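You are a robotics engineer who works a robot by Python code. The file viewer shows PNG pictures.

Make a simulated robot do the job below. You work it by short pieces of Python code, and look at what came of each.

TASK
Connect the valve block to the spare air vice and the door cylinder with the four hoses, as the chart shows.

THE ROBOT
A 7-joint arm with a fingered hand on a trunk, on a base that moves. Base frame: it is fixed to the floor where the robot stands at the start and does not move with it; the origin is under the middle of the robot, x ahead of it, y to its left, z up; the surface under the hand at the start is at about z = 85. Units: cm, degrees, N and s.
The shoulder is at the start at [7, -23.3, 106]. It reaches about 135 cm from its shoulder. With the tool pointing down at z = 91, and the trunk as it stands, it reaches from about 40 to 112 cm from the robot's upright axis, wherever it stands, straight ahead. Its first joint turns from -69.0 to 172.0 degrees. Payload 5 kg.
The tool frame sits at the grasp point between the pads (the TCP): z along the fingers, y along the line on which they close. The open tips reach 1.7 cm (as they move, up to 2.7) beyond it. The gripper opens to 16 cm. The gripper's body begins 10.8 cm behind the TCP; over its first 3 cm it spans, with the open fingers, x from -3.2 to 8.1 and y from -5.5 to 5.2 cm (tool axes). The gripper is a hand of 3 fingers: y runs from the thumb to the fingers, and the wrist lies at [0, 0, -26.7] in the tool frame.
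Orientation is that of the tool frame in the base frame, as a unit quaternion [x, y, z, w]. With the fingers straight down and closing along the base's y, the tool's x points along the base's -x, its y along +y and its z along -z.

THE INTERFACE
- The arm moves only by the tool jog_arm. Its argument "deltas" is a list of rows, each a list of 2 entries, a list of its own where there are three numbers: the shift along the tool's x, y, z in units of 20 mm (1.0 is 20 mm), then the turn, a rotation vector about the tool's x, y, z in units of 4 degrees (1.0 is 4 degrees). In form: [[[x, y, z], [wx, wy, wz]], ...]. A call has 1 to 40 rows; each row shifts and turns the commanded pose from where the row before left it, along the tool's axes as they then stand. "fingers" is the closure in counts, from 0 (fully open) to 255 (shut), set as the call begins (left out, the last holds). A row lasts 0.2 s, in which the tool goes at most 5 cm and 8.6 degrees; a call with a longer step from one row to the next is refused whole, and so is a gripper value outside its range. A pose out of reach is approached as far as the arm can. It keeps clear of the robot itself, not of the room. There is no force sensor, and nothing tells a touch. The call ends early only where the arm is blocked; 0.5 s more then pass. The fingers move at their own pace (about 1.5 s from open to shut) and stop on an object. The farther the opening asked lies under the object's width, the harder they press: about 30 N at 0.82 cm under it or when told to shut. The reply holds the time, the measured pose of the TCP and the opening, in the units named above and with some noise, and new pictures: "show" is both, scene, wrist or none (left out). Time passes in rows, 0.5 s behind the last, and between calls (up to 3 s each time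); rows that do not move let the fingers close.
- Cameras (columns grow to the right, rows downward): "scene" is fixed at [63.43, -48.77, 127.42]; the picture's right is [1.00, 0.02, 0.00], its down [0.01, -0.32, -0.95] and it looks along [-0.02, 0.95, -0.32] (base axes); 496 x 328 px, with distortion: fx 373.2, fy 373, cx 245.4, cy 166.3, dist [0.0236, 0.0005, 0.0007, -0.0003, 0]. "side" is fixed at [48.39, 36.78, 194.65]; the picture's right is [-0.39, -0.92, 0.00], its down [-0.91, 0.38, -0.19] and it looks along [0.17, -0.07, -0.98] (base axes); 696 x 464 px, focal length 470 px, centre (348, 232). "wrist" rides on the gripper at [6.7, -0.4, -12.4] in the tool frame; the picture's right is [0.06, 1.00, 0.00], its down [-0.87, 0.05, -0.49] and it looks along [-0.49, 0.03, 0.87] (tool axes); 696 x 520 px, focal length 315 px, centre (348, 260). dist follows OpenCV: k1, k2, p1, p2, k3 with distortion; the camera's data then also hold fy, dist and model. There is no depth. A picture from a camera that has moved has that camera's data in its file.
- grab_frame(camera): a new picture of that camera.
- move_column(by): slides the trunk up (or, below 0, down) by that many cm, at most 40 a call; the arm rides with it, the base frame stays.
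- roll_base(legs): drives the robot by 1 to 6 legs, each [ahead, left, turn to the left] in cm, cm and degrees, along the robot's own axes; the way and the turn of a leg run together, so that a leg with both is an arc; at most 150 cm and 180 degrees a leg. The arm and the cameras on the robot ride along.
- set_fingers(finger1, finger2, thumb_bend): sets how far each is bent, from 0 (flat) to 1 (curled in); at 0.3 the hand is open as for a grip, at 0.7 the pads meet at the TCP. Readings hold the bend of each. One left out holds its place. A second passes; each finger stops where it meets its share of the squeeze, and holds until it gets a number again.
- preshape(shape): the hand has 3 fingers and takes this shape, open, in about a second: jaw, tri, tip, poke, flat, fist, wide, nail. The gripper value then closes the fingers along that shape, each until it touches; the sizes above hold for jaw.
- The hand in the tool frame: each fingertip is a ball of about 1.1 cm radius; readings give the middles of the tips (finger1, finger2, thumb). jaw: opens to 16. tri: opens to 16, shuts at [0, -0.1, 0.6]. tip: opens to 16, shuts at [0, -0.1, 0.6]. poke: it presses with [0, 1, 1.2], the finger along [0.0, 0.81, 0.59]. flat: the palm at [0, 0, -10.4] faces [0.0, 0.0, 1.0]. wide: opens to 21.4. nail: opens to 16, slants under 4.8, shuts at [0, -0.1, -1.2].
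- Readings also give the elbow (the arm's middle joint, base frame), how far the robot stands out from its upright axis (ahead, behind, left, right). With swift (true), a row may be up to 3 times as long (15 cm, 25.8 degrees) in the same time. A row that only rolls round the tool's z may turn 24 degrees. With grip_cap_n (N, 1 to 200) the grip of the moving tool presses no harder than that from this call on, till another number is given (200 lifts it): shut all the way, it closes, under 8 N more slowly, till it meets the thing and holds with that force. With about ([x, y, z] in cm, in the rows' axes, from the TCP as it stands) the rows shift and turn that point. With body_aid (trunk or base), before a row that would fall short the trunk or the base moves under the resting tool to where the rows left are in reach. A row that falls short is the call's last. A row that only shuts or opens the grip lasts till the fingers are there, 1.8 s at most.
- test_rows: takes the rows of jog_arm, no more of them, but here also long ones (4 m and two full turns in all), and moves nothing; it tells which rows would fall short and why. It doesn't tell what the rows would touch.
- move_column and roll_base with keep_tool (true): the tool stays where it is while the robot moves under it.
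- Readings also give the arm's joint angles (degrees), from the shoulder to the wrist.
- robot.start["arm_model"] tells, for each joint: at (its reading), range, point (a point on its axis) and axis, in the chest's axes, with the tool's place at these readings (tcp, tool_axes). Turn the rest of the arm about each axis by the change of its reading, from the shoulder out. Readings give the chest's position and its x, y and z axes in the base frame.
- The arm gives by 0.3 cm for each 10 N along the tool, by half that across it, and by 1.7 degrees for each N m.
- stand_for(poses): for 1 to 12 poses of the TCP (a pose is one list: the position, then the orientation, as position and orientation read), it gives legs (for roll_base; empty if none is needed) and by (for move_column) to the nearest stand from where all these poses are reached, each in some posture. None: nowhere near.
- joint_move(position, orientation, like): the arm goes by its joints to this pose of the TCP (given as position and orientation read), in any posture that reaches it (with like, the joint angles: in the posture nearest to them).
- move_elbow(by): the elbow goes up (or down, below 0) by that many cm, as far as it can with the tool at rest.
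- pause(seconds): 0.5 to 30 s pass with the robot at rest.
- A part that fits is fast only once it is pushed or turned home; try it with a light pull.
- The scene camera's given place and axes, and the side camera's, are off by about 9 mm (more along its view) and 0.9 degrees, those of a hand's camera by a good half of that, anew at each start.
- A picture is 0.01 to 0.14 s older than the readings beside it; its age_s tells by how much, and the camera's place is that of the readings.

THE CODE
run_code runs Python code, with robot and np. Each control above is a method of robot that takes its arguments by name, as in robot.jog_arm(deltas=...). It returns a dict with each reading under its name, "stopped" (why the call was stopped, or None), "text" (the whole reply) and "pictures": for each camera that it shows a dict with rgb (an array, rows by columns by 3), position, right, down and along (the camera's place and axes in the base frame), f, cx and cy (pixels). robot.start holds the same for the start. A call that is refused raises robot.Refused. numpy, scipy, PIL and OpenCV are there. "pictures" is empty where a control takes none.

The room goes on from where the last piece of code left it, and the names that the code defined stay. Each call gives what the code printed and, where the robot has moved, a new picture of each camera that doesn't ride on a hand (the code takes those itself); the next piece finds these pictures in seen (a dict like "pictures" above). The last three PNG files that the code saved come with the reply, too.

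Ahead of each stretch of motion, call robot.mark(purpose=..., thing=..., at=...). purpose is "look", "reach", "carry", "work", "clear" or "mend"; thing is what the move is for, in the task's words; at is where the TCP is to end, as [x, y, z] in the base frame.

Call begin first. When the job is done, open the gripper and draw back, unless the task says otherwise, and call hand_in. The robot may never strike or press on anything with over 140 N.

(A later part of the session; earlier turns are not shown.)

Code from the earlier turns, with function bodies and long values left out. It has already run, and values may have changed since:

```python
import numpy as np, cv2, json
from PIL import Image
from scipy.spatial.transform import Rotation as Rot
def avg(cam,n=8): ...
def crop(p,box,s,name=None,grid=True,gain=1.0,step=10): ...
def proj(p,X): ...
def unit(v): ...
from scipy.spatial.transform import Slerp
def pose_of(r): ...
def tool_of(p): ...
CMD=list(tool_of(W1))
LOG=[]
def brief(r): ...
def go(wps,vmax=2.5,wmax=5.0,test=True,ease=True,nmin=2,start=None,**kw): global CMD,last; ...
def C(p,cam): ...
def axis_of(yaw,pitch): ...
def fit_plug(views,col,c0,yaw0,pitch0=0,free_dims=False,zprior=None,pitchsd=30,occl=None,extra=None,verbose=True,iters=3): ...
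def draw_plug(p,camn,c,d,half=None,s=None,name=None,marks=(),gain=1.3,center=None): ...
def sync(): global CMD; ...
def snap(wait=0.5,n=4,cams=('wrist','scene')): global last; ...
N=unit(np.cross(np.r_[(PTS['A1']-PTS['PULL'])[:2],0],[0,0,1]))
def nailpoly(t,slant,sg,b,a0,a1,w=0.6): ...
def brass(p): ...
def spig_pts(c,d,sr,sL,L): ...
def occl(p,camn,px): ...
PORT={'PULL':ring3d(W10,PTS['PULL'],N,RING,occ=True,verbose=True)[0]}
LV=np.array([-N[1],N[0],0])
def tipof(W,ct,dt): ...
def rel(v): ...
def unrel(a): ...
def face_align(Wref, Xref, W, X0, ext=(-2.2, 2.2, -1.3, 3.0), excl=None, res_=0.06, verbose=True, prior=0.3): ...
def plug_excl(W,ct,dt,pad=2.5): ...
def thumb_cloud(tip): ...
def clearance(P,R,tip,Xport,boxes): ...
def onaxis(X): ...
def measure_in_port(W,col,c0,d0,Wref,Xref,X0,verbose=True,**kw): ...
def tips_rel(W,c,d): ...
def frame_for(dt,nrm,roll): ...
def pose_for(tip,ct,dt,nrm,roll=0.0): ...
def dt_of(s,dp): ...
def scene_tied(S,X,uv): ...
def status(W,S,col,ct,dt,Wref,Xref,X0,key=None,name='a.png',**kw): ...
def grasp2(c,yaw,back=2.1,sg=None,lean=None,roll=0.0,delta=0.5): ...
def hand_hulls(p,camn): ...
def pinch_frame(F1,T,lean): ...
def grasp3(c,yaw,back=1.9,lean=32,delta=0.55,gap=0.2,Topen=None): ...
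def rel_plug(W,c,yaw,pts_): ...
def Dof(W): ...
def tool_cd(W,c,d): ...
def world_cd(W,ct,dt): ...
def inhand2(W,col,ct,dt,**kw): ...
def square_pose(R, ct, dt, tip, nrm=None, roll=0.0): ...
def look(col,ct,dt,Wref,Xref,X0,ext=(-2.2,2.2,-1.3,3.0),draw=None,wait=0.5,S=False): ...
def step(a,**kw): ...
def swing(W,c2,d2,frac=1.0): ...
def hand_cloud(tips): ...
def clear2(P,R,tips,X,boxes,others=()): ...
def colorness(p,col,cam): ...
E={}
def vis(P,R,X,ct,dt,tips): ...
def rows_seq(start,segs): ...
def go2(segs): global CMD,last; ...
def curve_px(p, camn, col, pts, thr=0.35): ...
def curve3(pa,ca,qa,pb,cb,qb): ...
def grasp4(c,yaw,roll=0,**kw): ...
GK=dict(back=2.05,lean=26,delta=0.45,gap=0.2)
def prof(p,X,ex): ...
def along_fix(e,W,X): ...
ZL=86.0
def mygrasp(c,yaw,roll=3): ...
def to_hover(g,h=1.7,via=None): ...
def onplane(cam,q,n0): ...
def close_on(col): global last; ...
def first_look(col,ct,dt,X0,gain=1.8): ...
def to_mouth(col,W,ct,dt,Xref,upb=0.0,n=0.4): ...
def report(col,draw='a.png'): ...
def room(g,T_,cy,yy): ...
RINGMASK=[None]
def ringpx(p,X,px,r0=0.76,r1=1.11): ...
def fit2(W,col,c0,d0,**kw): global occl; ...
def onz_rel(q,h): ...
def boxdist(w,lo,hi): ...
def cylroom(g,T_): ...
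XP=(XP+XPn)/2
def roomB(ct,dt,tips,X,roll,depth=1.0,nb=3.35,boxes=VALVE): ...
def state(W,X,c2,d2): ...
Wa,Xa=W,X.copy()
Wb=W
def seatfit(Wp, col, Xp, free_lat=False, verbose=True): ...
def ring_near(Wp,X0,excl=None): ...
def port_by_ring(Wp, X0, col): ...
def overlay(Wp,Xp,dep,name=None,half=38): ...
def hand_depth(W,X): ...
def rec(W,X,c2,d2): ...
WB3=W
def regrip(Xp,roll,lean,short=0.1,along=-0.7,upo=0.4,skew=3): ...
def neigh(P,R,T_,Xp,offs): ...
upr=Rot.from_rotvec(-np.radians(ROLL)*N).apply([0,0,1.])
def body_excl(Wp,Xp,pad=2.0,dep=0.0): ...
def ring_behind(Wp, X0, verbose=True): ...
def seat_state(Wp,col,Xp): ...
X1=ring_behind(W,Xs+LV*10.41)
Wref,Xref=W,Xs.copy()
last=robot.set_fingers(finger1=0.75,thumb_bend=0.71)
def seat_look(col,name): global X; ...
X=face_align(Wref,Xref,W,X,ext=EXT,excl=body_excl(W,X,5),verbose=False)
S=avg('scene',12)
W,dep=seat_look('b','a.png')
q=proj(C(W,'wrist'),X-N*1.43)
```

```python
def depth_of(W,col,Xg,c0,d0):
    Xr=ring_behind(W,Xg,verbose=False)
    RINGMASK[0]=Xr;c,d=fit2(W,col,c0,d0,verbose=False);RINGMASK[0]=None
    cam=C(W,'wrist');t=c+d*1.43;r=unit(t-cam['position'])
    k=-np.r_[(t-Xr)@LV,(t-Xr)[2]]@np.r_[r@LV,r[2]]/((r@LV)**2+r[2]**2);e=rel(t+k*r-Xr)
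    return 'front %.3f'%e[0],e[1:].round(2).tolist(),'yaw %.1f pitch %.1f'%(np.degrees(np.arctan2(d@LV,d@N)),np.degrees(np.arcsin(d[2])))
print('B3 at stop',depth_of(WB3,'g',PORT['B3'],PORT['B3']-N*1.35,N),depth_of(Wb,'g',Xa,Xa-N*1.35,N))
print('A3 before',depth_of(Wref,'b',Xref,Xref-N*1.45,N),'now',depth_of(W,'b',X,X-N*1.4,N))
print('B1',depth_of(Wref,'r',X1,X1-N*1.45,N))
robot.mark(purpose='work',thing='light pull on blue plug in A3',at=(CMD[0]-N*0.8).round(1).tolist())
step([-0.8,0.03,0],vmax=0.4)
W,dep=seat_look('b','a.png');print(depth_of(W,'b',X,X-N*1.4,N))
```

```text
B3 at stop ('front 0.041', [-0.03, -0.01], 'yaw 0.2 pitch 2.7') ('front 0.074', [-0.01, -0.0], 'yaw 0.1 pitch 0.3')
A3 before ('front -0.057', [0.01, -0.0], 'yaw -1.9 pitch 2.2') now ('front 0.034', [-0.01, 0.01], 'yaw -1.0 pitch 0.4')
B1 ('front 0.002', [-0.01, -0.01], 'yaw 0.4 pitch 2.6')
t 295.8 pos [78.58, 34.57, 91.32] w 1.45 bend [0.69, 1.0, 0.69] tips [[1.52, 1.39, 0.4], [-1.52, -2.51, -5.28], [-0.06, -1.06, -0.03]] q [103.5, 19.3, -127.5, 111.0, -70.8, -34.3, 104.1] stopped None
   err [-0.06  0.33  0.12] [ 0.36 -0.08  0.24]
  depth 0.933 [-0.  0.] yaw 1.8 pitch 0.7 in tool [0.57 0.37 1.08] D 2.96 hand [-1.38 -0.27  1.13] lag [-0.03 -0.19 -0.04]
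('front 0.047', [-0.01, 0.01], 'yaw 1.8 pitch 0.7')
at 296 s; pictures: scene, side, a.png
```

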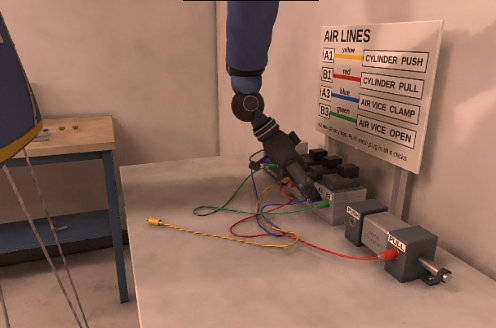

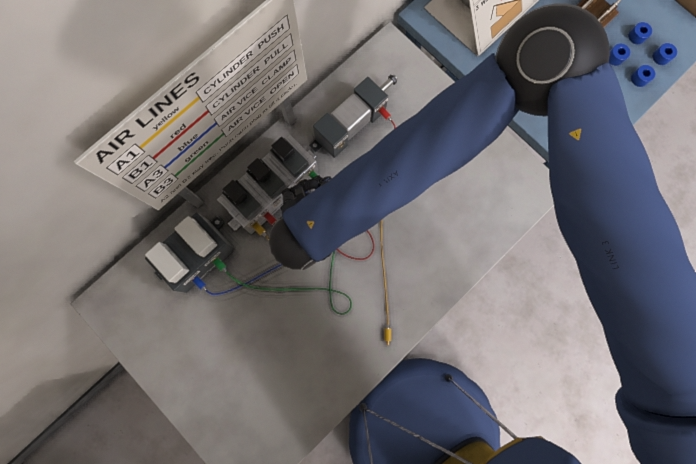

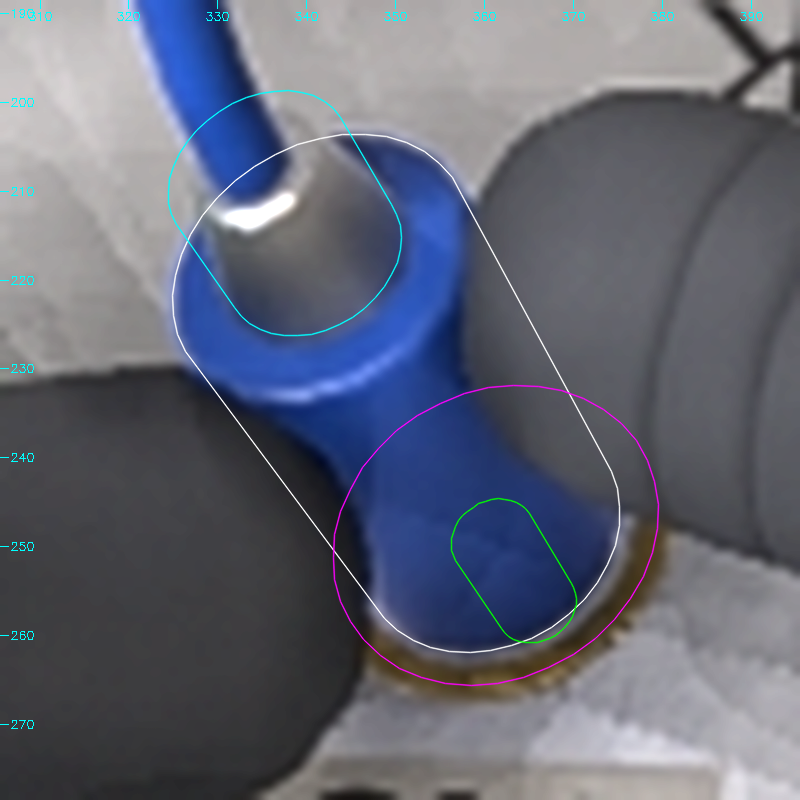

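```python
PORT['A3']=X.copy()
S=avg('scene',8);D=avg('side',8)
E['y2']=fit_plug([(S,'scene'),(D,'side')],'y',np.r_[E['y2'][0][:2],86.1],153,0,zprior=(86.1,0.1),pitchsd=3)
robot.mark(purpose='clear',thing='blue plug in A3',at=(CMD[0]+upr*3).round(1).tolist())
last=robot.set_fingers(finger1=0.63,thumb_bend=0.632);brief(last)
GK.update(back=2.05,lean=28)
c=np.r_[E['y2'][0][:2]+[0.03,0.2],ZL];yaw=E['y2'][1]+1.5
g=mygrasp(c,yaw,2)
robot.mark(purpose='reach',thing='second yellow hose plug',at=g[0].round(1).tolist())
P0,R0=CMD;sl=Slerp([0,1],Rot.concatenate([R0,g[1]]));hov=g[0]+[0,0,1.8]
wps=[(P0+upr*1.8-N*0.4,R0),(P0+upr*2.6+unrel([-2.5,0,1.6]),sl(0.04)),(np.array([60,33,95.5]),sl(0.5)),(hov+[3.0,0.3,3.0],sl(0.93)),(hov,g[1])]
print(np.degrees((g[1]*R0.inv()).as_rotvec()))
go(wps,vmax=2.8,wmax=6)
last=robot.set_fingers(finger1=0.625,thumb_bend=0.64);brief(last)
W,=snap(0,cams=('wrist',))
fit_plug([(W,'wrist')],'y',c,yaw,0,pitchsd=1.5,occl=occl)
c,yaw,pit=fit_plug([(W,'wrist')],'y',c,yaw,0,zprior=(ZL,0.02),pitchsd=1.5,occl=occl)
draw_plug(W,'wrist',c,axis_of(yaw,pit),name='a.png',gain=1.5,half=80);print('lag',CMD[0]-pose_of(last)[0])
S=avg('scene',12);crop(S,[215,150,410,280],6,'s.png',gain=1.4);
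```

```text
plug c [40.74 29.92 86.13] yaw 153.9 pitch -2.4 r 0.765 L 2.860 off [0.16 0.15] sd [0.03 0.03 0.03 1.57 1.67] rms 0.35
t 297.5 pos [78.61, 34.3, 91.32] w 3.07 bend [0.63, 1.0, 0.64] tips [[1.47, 2.48, 0.58], [-1.52, -2.51, -5.28], [0.05, -1.63, -0.21]] q [103.5, 19.3, -127.6, 111.1, -70.9, -34.3, 104.2] stopped None
[ -5.09  44.47 133.55]
t 303.3 pos [41.1, 30.79, 88.6] w 3.0 bend [0.63, 1.0, 0.64] tips [[1.47, 2.48, 0.58], [-1.52, -2.51, -5.28], [0.05, -1.63, -0.21]] q [101.1, 29.5, -125.9, 124.1, -53.3, 21.6, -28.1] stopped None
   err [-0.05  0.06  0.08] [ 0.36 -0.04  0.07]
t 304.2 pos [41.11, 30.8, 88.61] w 3.0 bend [0.62, 1.0, 0.65] tips [[1.54, 2.69, 0.69], [-1.52, -2.51, -5.28], [-0.02, -1.44, -0.32]] q [101.1, 29.5, -125.9, 124.1, -53.2, 21.6, -28.1] stopped None
plug c [40.66 30.22 85.94] yaw 156.9 pitch -1.1 r 0.765 L 2.860 off [0.26] sd [0.07 0.03 0.07 0.17 0.73] rms 0.26
plug c [40.71 30.2  86.  ] yaw 156.9 pitch -1.4 r 0.765 L 2.860 off [0.2] sd [0.02 0.01 0.02 0.17 0.56] rms 0.26
lag [ 0.04 -0.07 -0.09]
at 304 s; pictures: scene, side, a.png, s.png
```

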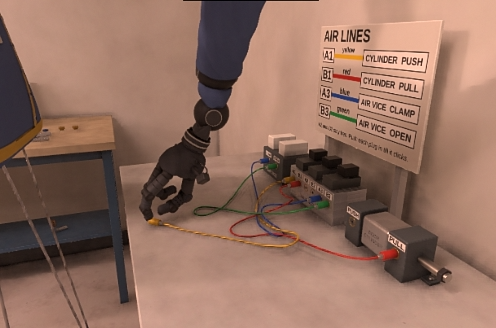

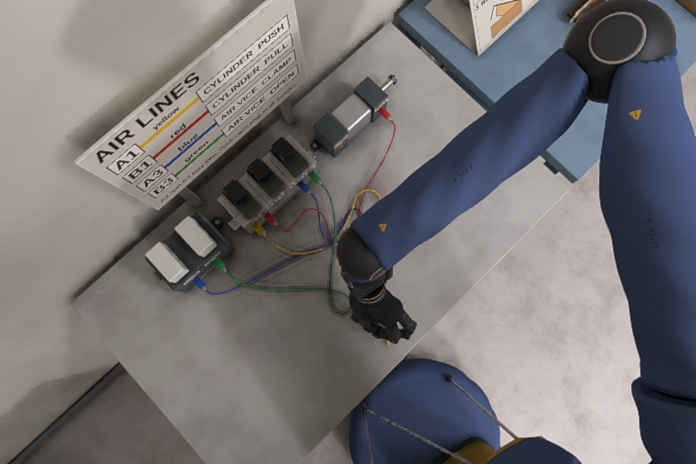

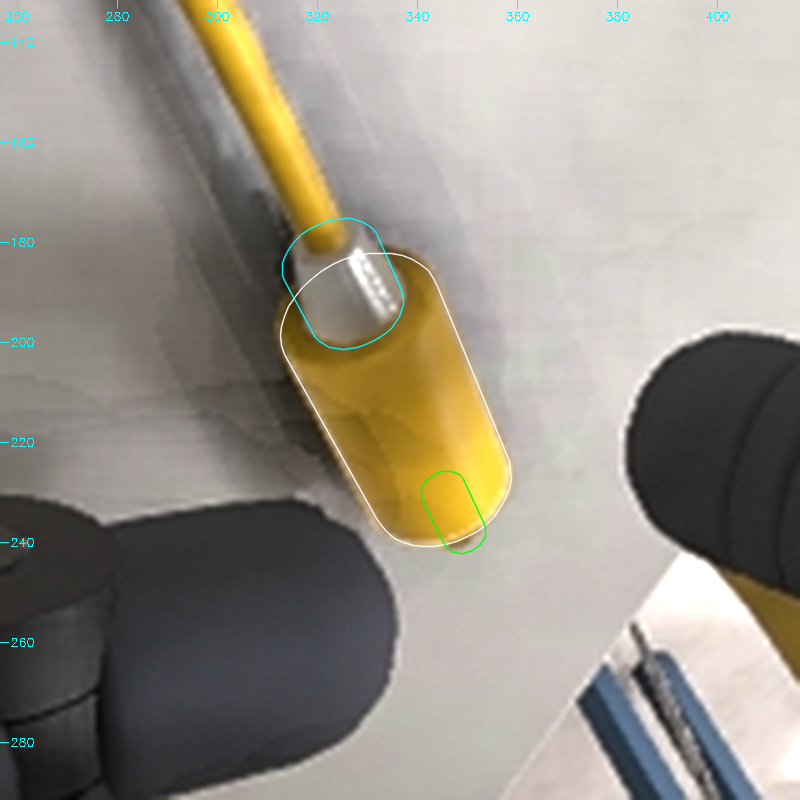

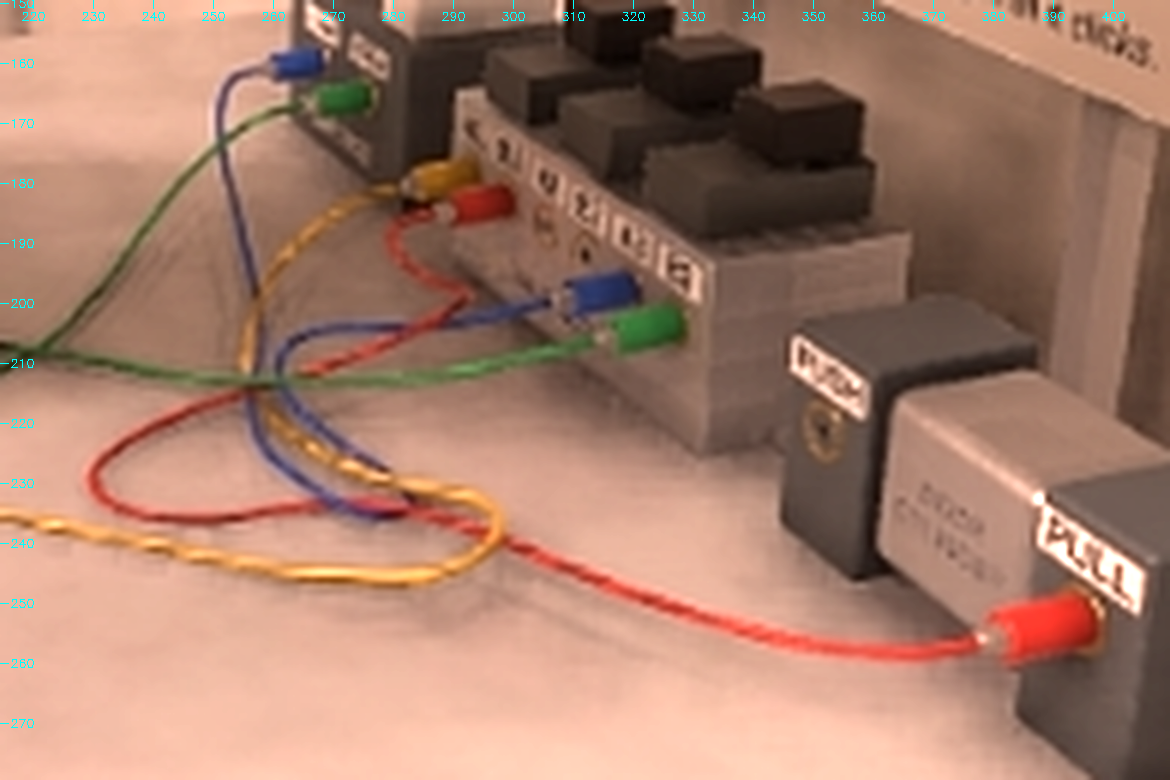

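```python
import inspect
from PIL import Image
w=robot.grab_frame(camera='wrist'); s=robot.grab_frame(camera='scene'); sd=robot.grab_frame(camera='side')
def getp(r,k):
    return r['pictures'][k]
Image.fromarray(getp(w,'wrist')['rgb']).save('w.png')
Image.fromarray(getp(s,'scene')['rgb']).resize((992,656),Image.LANCZOS).save('s.png')
Image.fromarray(getp(sd,'side')['rgb']).resize((1392,928),Image.LANCZOS).save('sd.png')
print(w['text'])
g=mygrasp(c,yaw,2); print(g[0],g[1].as_quat())
import dis
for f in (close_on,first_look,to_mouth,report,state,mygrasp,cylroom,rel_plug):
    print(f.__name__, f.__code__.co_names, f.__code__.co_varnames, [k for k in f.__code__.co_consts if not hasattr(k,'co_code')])
```

```text
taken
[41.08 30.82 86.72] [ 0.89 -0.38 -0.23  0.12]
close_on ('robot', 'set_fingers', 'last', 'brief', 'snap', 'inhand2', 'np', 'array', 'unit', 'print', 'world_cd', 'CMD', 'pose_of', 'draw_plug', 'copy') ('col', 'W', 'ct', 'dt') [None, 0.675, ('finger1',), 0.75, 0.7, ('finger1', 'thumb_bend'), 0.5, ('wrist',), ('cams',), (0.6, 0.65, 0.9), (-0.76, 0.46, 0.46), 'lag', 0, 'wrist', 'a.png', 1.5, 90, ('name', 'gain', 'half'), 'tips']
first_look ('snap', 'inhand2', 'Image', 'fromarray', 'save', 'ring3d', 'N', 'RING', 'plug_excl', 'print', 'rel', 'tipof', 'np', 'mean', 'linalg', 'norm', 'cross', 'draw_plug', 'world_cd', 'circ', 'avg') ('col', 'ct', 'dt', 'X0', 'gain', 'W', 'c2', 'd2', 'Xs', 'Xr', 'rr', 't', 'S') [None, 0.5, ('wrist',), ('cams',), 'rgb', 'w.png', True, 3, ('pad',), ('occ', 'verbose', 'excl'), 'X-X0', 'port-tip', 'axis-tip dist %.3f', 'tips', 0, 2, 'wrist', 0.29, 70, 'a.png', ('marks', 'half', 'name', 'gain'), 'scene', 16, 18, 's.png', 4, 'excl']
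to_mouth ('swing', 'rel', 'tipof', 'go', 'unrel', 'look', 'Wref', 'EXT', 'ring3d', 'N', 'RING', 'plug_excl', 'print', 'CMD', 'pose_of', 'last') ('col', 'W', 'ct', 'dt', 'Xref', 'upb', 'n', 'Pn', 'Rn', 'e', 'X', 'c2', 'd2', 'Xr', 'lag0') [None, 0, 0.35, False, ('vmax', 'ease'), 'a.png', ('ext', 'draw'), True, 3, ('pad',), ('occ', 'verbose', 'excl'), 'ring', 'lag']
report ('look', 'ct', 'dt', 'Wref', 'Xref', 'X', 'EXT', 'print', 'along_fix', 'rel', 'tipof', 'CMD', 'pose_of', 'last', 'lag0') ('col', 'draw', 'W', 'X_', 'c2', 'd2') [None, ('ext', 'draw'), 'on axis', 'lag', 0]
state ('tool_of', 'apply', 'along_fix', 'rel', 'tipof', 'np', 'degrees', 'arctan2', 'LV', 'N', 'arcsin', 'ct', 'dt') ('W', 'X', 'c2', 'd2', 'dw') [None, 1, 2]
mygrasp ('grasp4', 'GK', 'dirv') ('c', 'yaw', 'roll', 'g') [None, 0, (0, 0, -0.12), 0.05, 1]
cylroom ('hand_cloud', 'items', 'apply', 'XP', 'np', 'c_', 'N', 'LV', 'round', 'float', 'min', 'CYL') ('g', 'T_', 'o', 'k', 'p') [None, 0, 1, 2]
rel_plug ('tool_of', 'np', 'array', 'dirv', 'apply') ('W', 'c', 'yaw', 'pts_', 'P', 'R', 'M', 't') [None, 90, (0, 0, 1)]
at 304 s; pictures: w.png, s.png, sd.png
```

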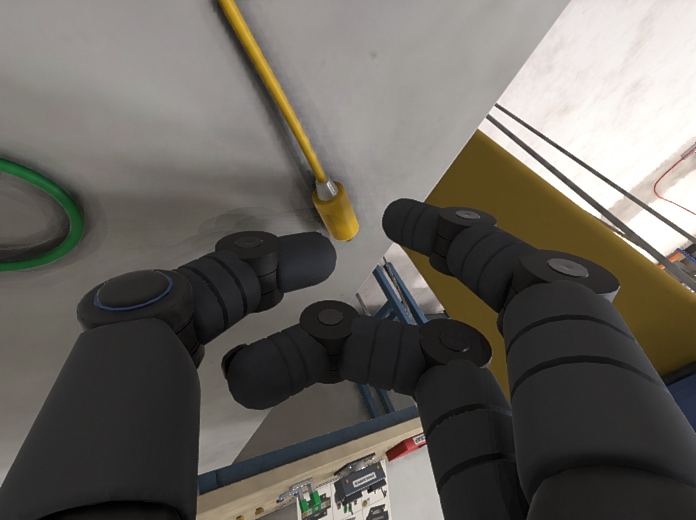

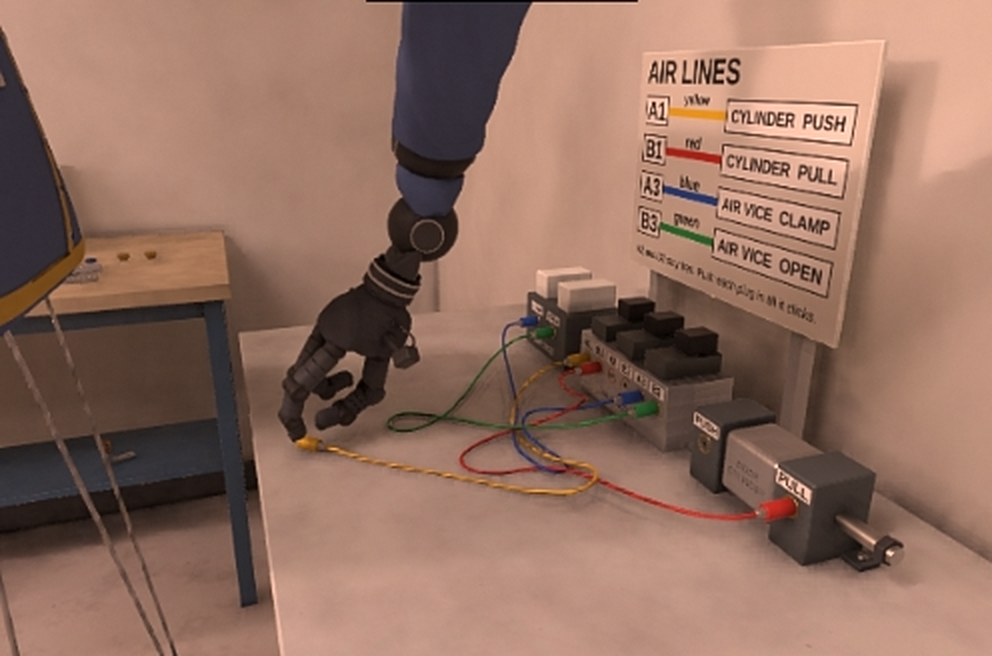

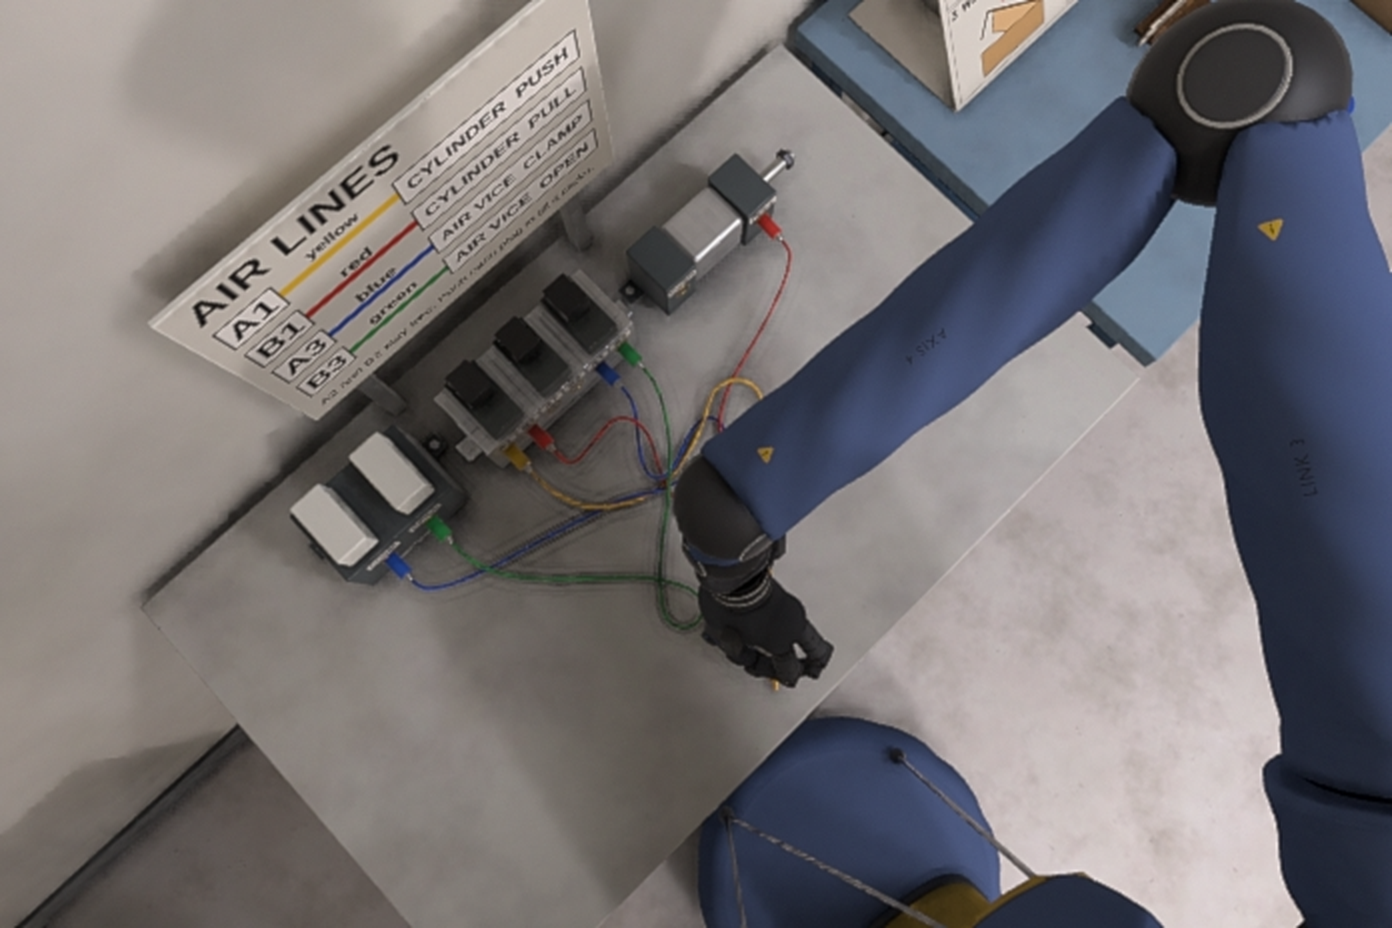

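```python
robot.mark(purpose='reach',thing='yellow hose, free plug',at=[float(v) for v in g[0]])
sync(); g=mygrasp(c,yaw,2); go([g],vmax=0.8)
W=snap(0.5,4,('wrist',))
print(type(W), list(W.keys()) if hasattr(W,'keys') else None)
print('occl' in globals(), type(globals().get('occl')))
try:
    res=fit_plug([(W,'wrist')],'y',c,yaw,zprior=(ZL,0.02),pitchsd=1.5,occl=occl)
    print(res)
except Exception as e:
    import traceback; traceback.print_exc()
```

```text
t 305.7 pos [41.1, 30.73, 86.66] w 3.0 bend [0.62, 1.0, 0.65] tips [[1.54, 2.69, 0.69], [-1.52, -2.51, -5.28], [-0.02, -1.44, -0.32]] q [99.5, 28.5, -126.6, 122.8, -53.3, 20.8, -29.8] stopped None
   err [ 0.02 -0.09 -0.06] [ 0.15  0.2  -0.19]
<class 'list'> None
True <class 'function'>
Traceback (most recent call last):
  File "code182", line 7, in <module>
    res=fit_plug([(W,'wrist')],'y',c,yaw,zprior=(ZL,0.02),pitchsd=1.5,occl=occl)
  File "code18", line 24, in fit_plug
    cam=C(p,camn);d=axis_of(x[3],x[4]);c=x[:3];P3=body_pts(c,d,x[5],x[6]);q=proj(cam,P3)
  File "code15", line 2, in C
    def C(p,cam): return corr(p,CAL[cam])
                         ~~~~^^^^^^^^^^^^
  File "code14", line 4, in corr
    R=camR(p);R2=R@Rot.from_rotvec(np.radians(x[3:6])).as_matrix()
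  File "code10", line 4, in camR
    M=np.array([p['right'],p['down'],p['along']]).T; u,s,vt=np.linalg.svd(M); return u@vt
                ~^^^^^^^^^
TypeError: list indices must be integers or slices, not str
at 306 s; pictures: scene, side
```

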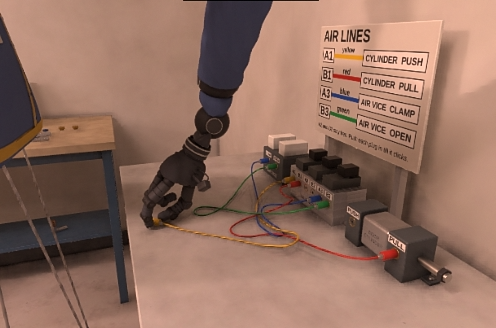

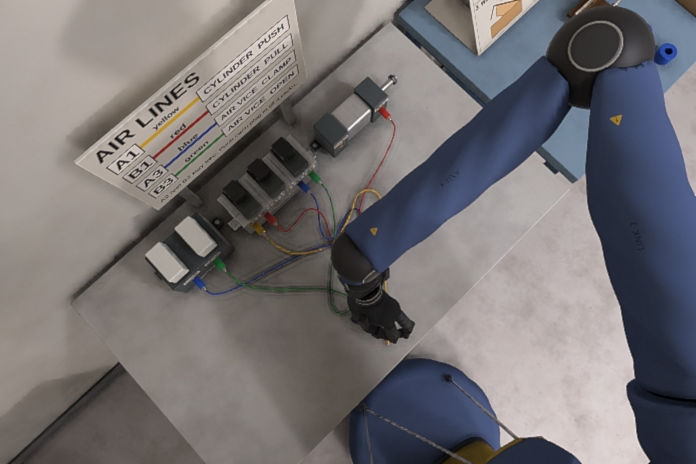

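```python
print(len(W)); W=W[0]
res=fit_plug([(W,'wrist')],'y',c,yaw,zprior=(ZL,0.02),pitchsd=1.5,occl=occl)
print(res)
print(last.keys() if hasattr(last,'keys') else type(last))
Image.fromarray(W['rgb']).save('w.png')
```

```text
1
plug c [40.87 30.1  85.96] yaw 156.6 pitch 0.2 r 0.764 L 2.860 off [-0.21] sd [0.02 0.01 0.02 0.16 0.48] rms 0.53
(array([40.87, 30.1 , 85.96]), np.float64(156.62211115440323), np.float64(0.2178901380179855))
dict_keys(['stopped', 'text', 'clock', 'position', 'orientation', 'width', 'shape', 'bend', 'fingertips', 'joint angles', 'elbow', 'trunk travel left (down, up)', 'robot x, y, heading', 'stands out', 'chest position', 'chest axes', 'pictures'])
at 306 s; pictures: w.png
```

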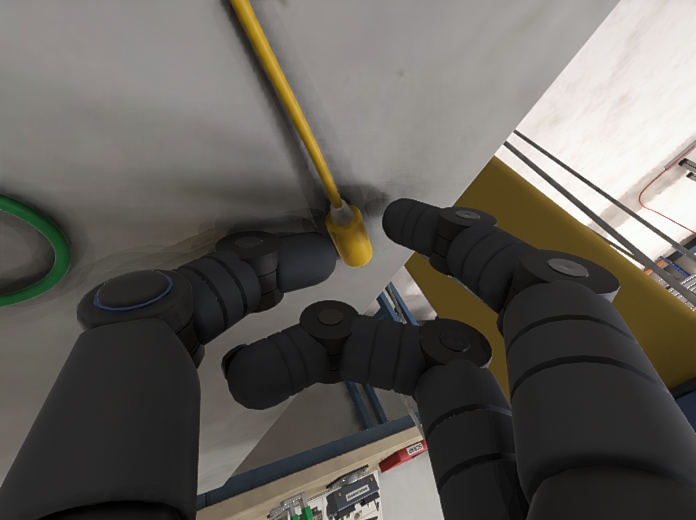

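```python
c1,yaw1,_=res
print(last['fingertips'])
T=np.array(last['fingertips']) if not isinstance(last['fingertips'],dict) else np.array(list(last['fingertips'].values()))
print(rel_plug(W,c1,yaw1,[T[0],T[2]]))
print(rel_plug(W,c,yaw,[T[0],T[2]]))
draw_plug(W,'wrist',c1,axis_of(yaw1,0),name='a.png',gain=1.5,half=90)
```

```text
[[1.54, 2.69, 0.69], [-1.52, -2.51, -5.28], [-0.02, -1.44, -0.32]]
[array([-0.17,  2.46,  0.67]), array([-0.51, -2.05,  0.38])]
[array([-0.34,  2.48,  0.63]), array([-0.7 , -2.02,  0.35])]
at 306 s; pictures: a.png
```

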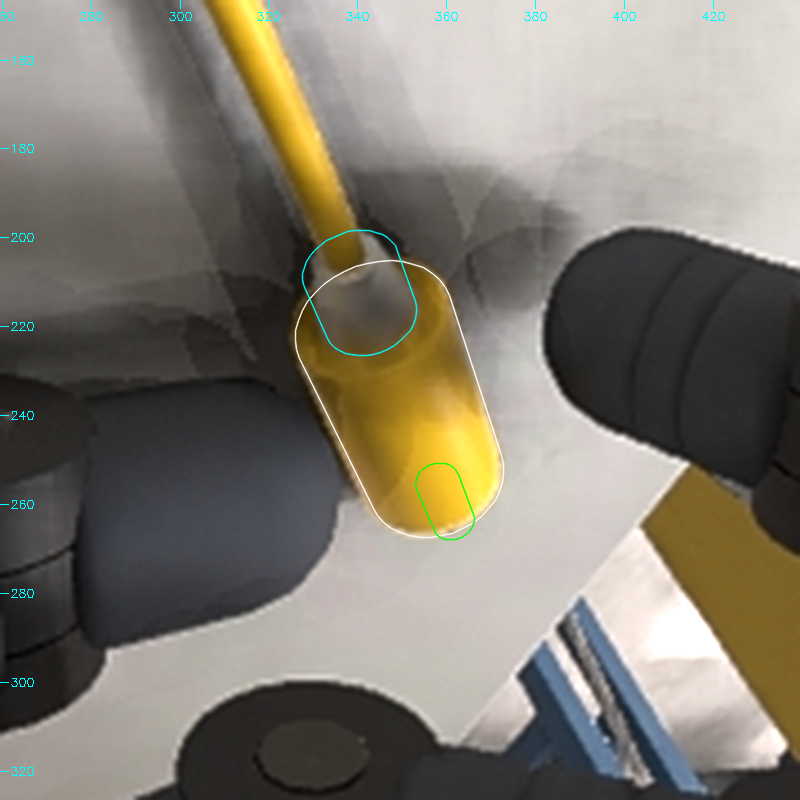

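```python
W,ct,dt,tips=close_on('y')
Image.fromarray(W['rgb']).save('w.png')
```

```text
t 307.4 pos [41.12, 30.75, 86.68] w 2.12 bend [0.67, 1.0, 0.65] tips [[1.44, 1.66, 0.55], [-1.52, -2.51, -5.28], [-0.02, -1.44, -0.32]] q [99.6, 28.0, -126.6, 122.6, -53.7, 21.2, -30.0] stopped None
t 308.4 pos [41.12, 30.75, 86.64] w 1.51 bend [0.65, 1.0, 0.75] tips [[1.51, 2.12, 0.73], [-1.51, -2.49, -5.24], [-0.09, -0.54, -0.02]] q [99.6, 28.0, -126.6, 122.6, -53.7, 21.2, -30.0] stopped None
t 308.9 pos [41.12, 30.75, 86.65] w 1.52 bend [0.65, 1.0, 0.75] tips [[1.5, 2.05, 0.69], [-1.51, -2.49, -5.24], [-0.09, -0.54, -0.02]] q [99.6, 28.0, -126.6, 122.6, -53.7, 21.2, -30.0] stopped None
  in tool [0.59 0.9  0.97] dir [-0.785, 0.423, 0.452] | world yaw-N 144.1 pitch 2.1 | pinch along -0.44 up 0.46 skew 3.1 D 3.12
(array([40.43, 29.66, 85.99]), array([-0.96,  0.26,  0.04])) lag [-0.04  0.07  0.07]
at 309 s; pictures: scene, side, a.png, w.png
```

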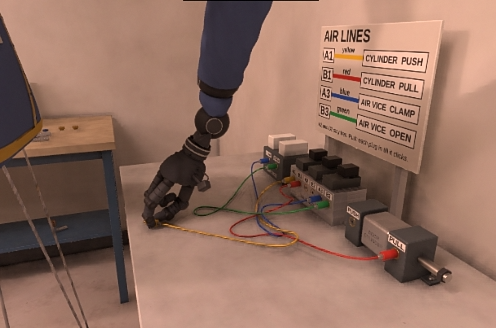

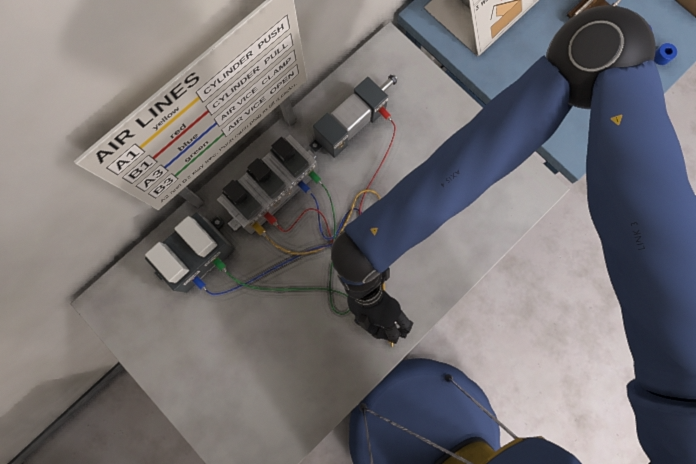

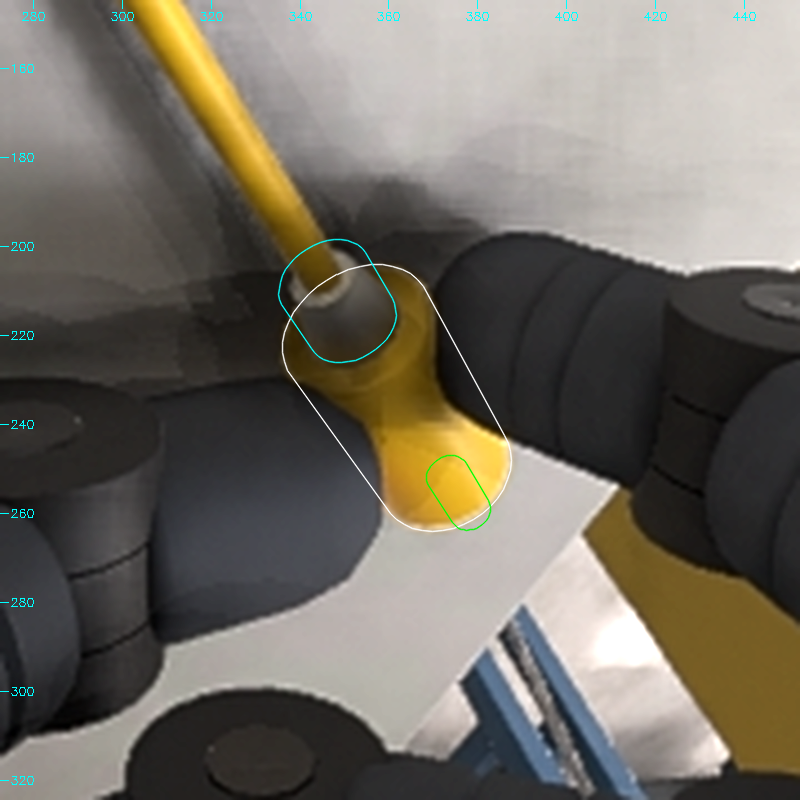

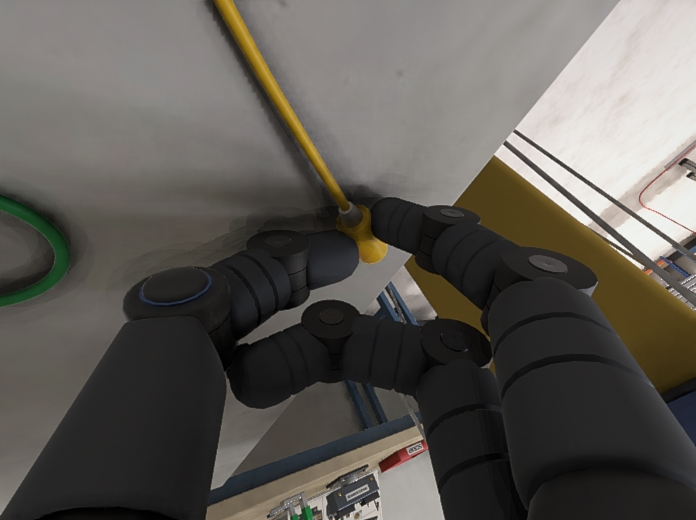

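```python
X0=XP.copy()
P0,R0=CMD[0].copy(),CMD[1]
Pa,Ra=square_pose(CMD[1],ct,dt,X0+unrel([-1.3,0,-0.35]),roll=0)
print(Pa,Ra.as_quat(),np.degrees((Ra*R0.inv()).as_rotvec()))
print('room',cylroom((Pa,Ra),tips))
for rl in (-8,-4,0,4,8):
    Pe,Re=square_pose(CMD[1],ct,dt,X0+unrel([1.0,0,0]),roll=rl)
    print(rl,cylroom((Pe,Re),tips), np.round(Re.as_matrix()[:,2],2))
sl=Slerp([0,1],Rot.concatenate([R0,Ra]))
wps=[(np.array([45.5,31.5,91.5]),sl(0.14)),(np.array([54,30.5,94.0]),sl(0.42)),(np.array([65,26,94.5]),sl(0.72)),(Pa+unrel([-6,0.6,2.4]),sl(0.95)),(Pa+unrel([-2,0,0.4]),Ra),(Pa,Ra)]
for p,r in wps: print(np.round(p,1))
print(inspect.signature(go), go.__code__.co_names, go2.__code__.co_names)
print([ (j['range']) for j in robot.start['arm_model']['joints']] if 'joints' in robot.start['arm_model'] else robot.start['arm_model'])
```

```text
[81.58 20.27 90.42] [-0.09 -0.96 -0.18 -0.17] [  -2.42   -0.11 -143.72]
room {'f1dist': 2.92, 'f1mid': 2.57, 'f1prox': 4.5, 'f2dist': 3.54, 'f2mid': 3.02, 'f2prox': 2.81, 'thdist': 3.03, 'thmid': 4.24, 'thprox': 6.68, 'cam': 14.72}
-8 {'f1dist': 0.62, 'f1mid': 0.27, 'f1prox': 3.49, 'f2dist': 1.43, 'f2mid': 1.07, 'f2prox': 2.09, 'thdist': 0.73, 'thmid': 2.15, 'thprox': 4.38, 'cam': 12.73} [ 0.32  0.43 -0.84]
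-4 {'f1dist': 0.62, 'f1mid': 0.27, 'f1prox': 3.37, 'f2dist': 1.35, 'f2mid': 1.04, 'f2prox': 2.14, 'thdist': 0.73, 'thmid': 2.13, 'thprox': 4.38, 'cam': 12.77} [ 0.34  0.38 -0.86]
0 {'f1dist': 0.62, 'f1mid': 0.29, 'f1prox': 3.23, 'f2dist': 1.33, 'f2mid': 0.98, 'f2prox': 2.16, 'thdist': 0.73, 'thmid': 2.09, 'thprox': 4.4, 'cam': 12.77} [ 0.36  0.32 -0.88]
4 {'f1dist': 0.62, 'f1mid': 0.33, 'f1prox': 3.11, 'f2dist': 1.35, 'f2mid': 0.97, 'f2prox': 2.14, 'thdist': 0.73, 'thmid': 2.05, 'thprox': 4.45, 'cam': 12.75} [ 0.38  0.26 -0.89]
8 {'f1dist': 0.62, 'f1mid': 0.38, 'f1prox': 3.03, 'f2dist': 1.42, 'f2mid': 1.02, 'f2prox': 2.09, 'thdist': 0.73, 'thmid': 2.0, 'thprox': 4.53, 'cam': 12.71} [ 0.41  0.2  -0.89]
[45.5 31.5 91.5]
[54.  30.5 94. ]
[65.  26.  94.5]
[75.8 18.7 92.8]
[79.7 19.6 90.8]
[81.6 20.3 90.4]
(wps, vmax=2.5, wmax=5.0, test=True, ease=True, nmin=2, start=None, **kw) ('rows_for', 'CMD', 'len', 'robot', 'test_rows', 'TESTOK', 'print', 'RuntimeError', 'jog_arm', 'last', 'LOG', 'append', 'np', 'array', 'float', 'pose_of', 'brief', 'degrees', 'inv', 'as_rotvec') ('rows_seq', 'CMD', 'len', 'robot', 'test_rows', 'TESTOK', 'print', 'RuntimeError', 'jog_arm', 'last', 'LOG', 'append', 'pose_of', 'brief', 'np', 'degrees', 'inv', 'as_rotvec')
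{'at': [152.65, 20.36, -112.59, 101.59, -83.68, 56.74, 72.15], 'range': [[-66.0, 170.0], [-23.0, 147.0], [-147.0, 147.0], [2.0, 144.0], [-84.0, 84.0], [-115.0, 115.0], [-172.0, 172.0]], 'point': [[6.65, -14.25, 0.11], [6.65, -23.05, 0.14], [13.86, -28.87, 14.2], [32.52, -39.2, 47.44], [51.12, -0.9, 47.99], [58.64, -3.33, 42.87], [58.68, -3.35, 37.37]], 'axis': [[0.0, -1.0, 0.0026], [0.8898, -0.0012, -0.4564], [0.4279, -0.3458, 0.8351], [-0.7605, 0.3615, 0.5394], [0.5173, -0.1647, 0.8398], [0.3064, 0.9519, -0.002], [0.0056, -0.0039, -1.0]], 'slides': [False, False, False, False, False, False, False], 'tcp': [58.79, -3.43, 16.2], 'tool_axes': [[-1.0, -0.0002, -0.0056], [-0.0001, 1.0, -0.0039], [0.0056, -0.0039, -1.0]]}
at 309 s; pictures: none, as the robot has not moved
```

```python
robot.mark(purpose='carry',thing='yellow hose plug to CYLINDER PUSH',at=[float(v) for v in Pa])
go([(P0+np.array([0.2,0,1.5]),R0)],vmax=0.7,ease=False)
W=snap(0.5,4,('wrist',))[0]
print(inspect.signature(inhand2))
r_=inhand2(W,'y',ct,dt)
print(r_)
Image.fromarray(W['rgb']).save('w.png')
```

```text
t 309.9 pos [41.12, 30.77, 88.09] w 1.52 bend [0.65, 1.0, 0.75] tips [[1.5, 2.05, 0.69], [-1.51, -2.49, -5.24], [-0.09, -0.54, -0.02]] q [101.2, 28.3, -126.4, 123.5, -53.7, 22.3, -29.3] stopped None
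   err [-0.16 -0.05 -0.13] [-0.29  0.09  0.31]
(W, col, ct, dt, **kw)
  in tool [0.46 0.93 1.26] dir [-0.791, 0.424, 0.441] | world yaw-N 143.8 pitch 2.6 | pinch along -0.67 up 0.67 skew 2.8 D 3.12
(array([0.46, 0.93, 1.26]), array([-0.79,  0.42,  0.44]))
at 310 s; pictures: scene, side, w.png
```

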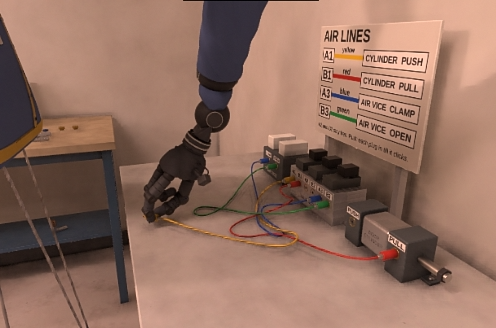

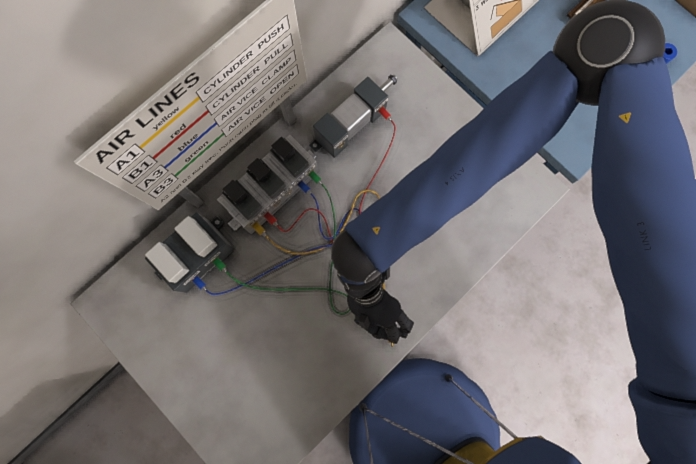

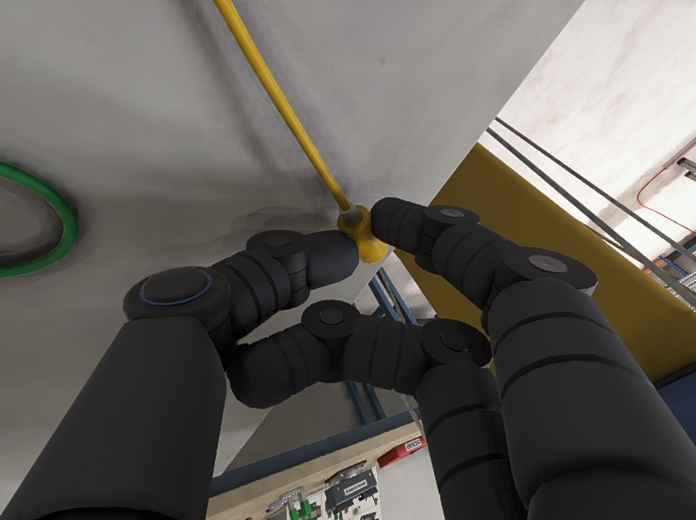

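```python
import shutil; shutil.copy('a.png','a_prev.png')
cw,dw=world_cd(W,ct,dt)
draw_plug(W,'wrist',cw,dw,name='b.png',gain=1.5,half=90)
cw,dw=world_cd(W,r_[0],r_[1])
draw_plug(W,'wrist',cw,dw,name='c.png',gain=1.5,half=90)
A=Image.open('a_prev.png');B=Image.open('b.png');Cc=Image.open('c.png')
im=Image.new('RGB',(2400,800)); im.paste(A,(0,0)); im.paste(B,(800,0)); im.paste(Cc,(1600,0)); im.save('cmp.png')
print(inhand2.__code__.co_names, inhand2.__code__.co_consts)
print(len(LOG), type(LOG[-1]))
```

```text
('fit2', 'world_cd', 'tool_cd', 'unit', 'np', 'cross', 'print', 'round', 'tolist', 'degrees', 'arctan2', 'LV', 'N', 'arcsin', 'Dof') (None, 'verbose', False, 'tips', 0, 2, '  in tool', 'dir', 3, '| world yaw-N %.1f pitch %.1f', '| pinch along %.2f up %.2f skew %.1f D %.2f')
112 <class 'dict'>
at 310 s; pictures: a_prev.png, b.png, c.png
```

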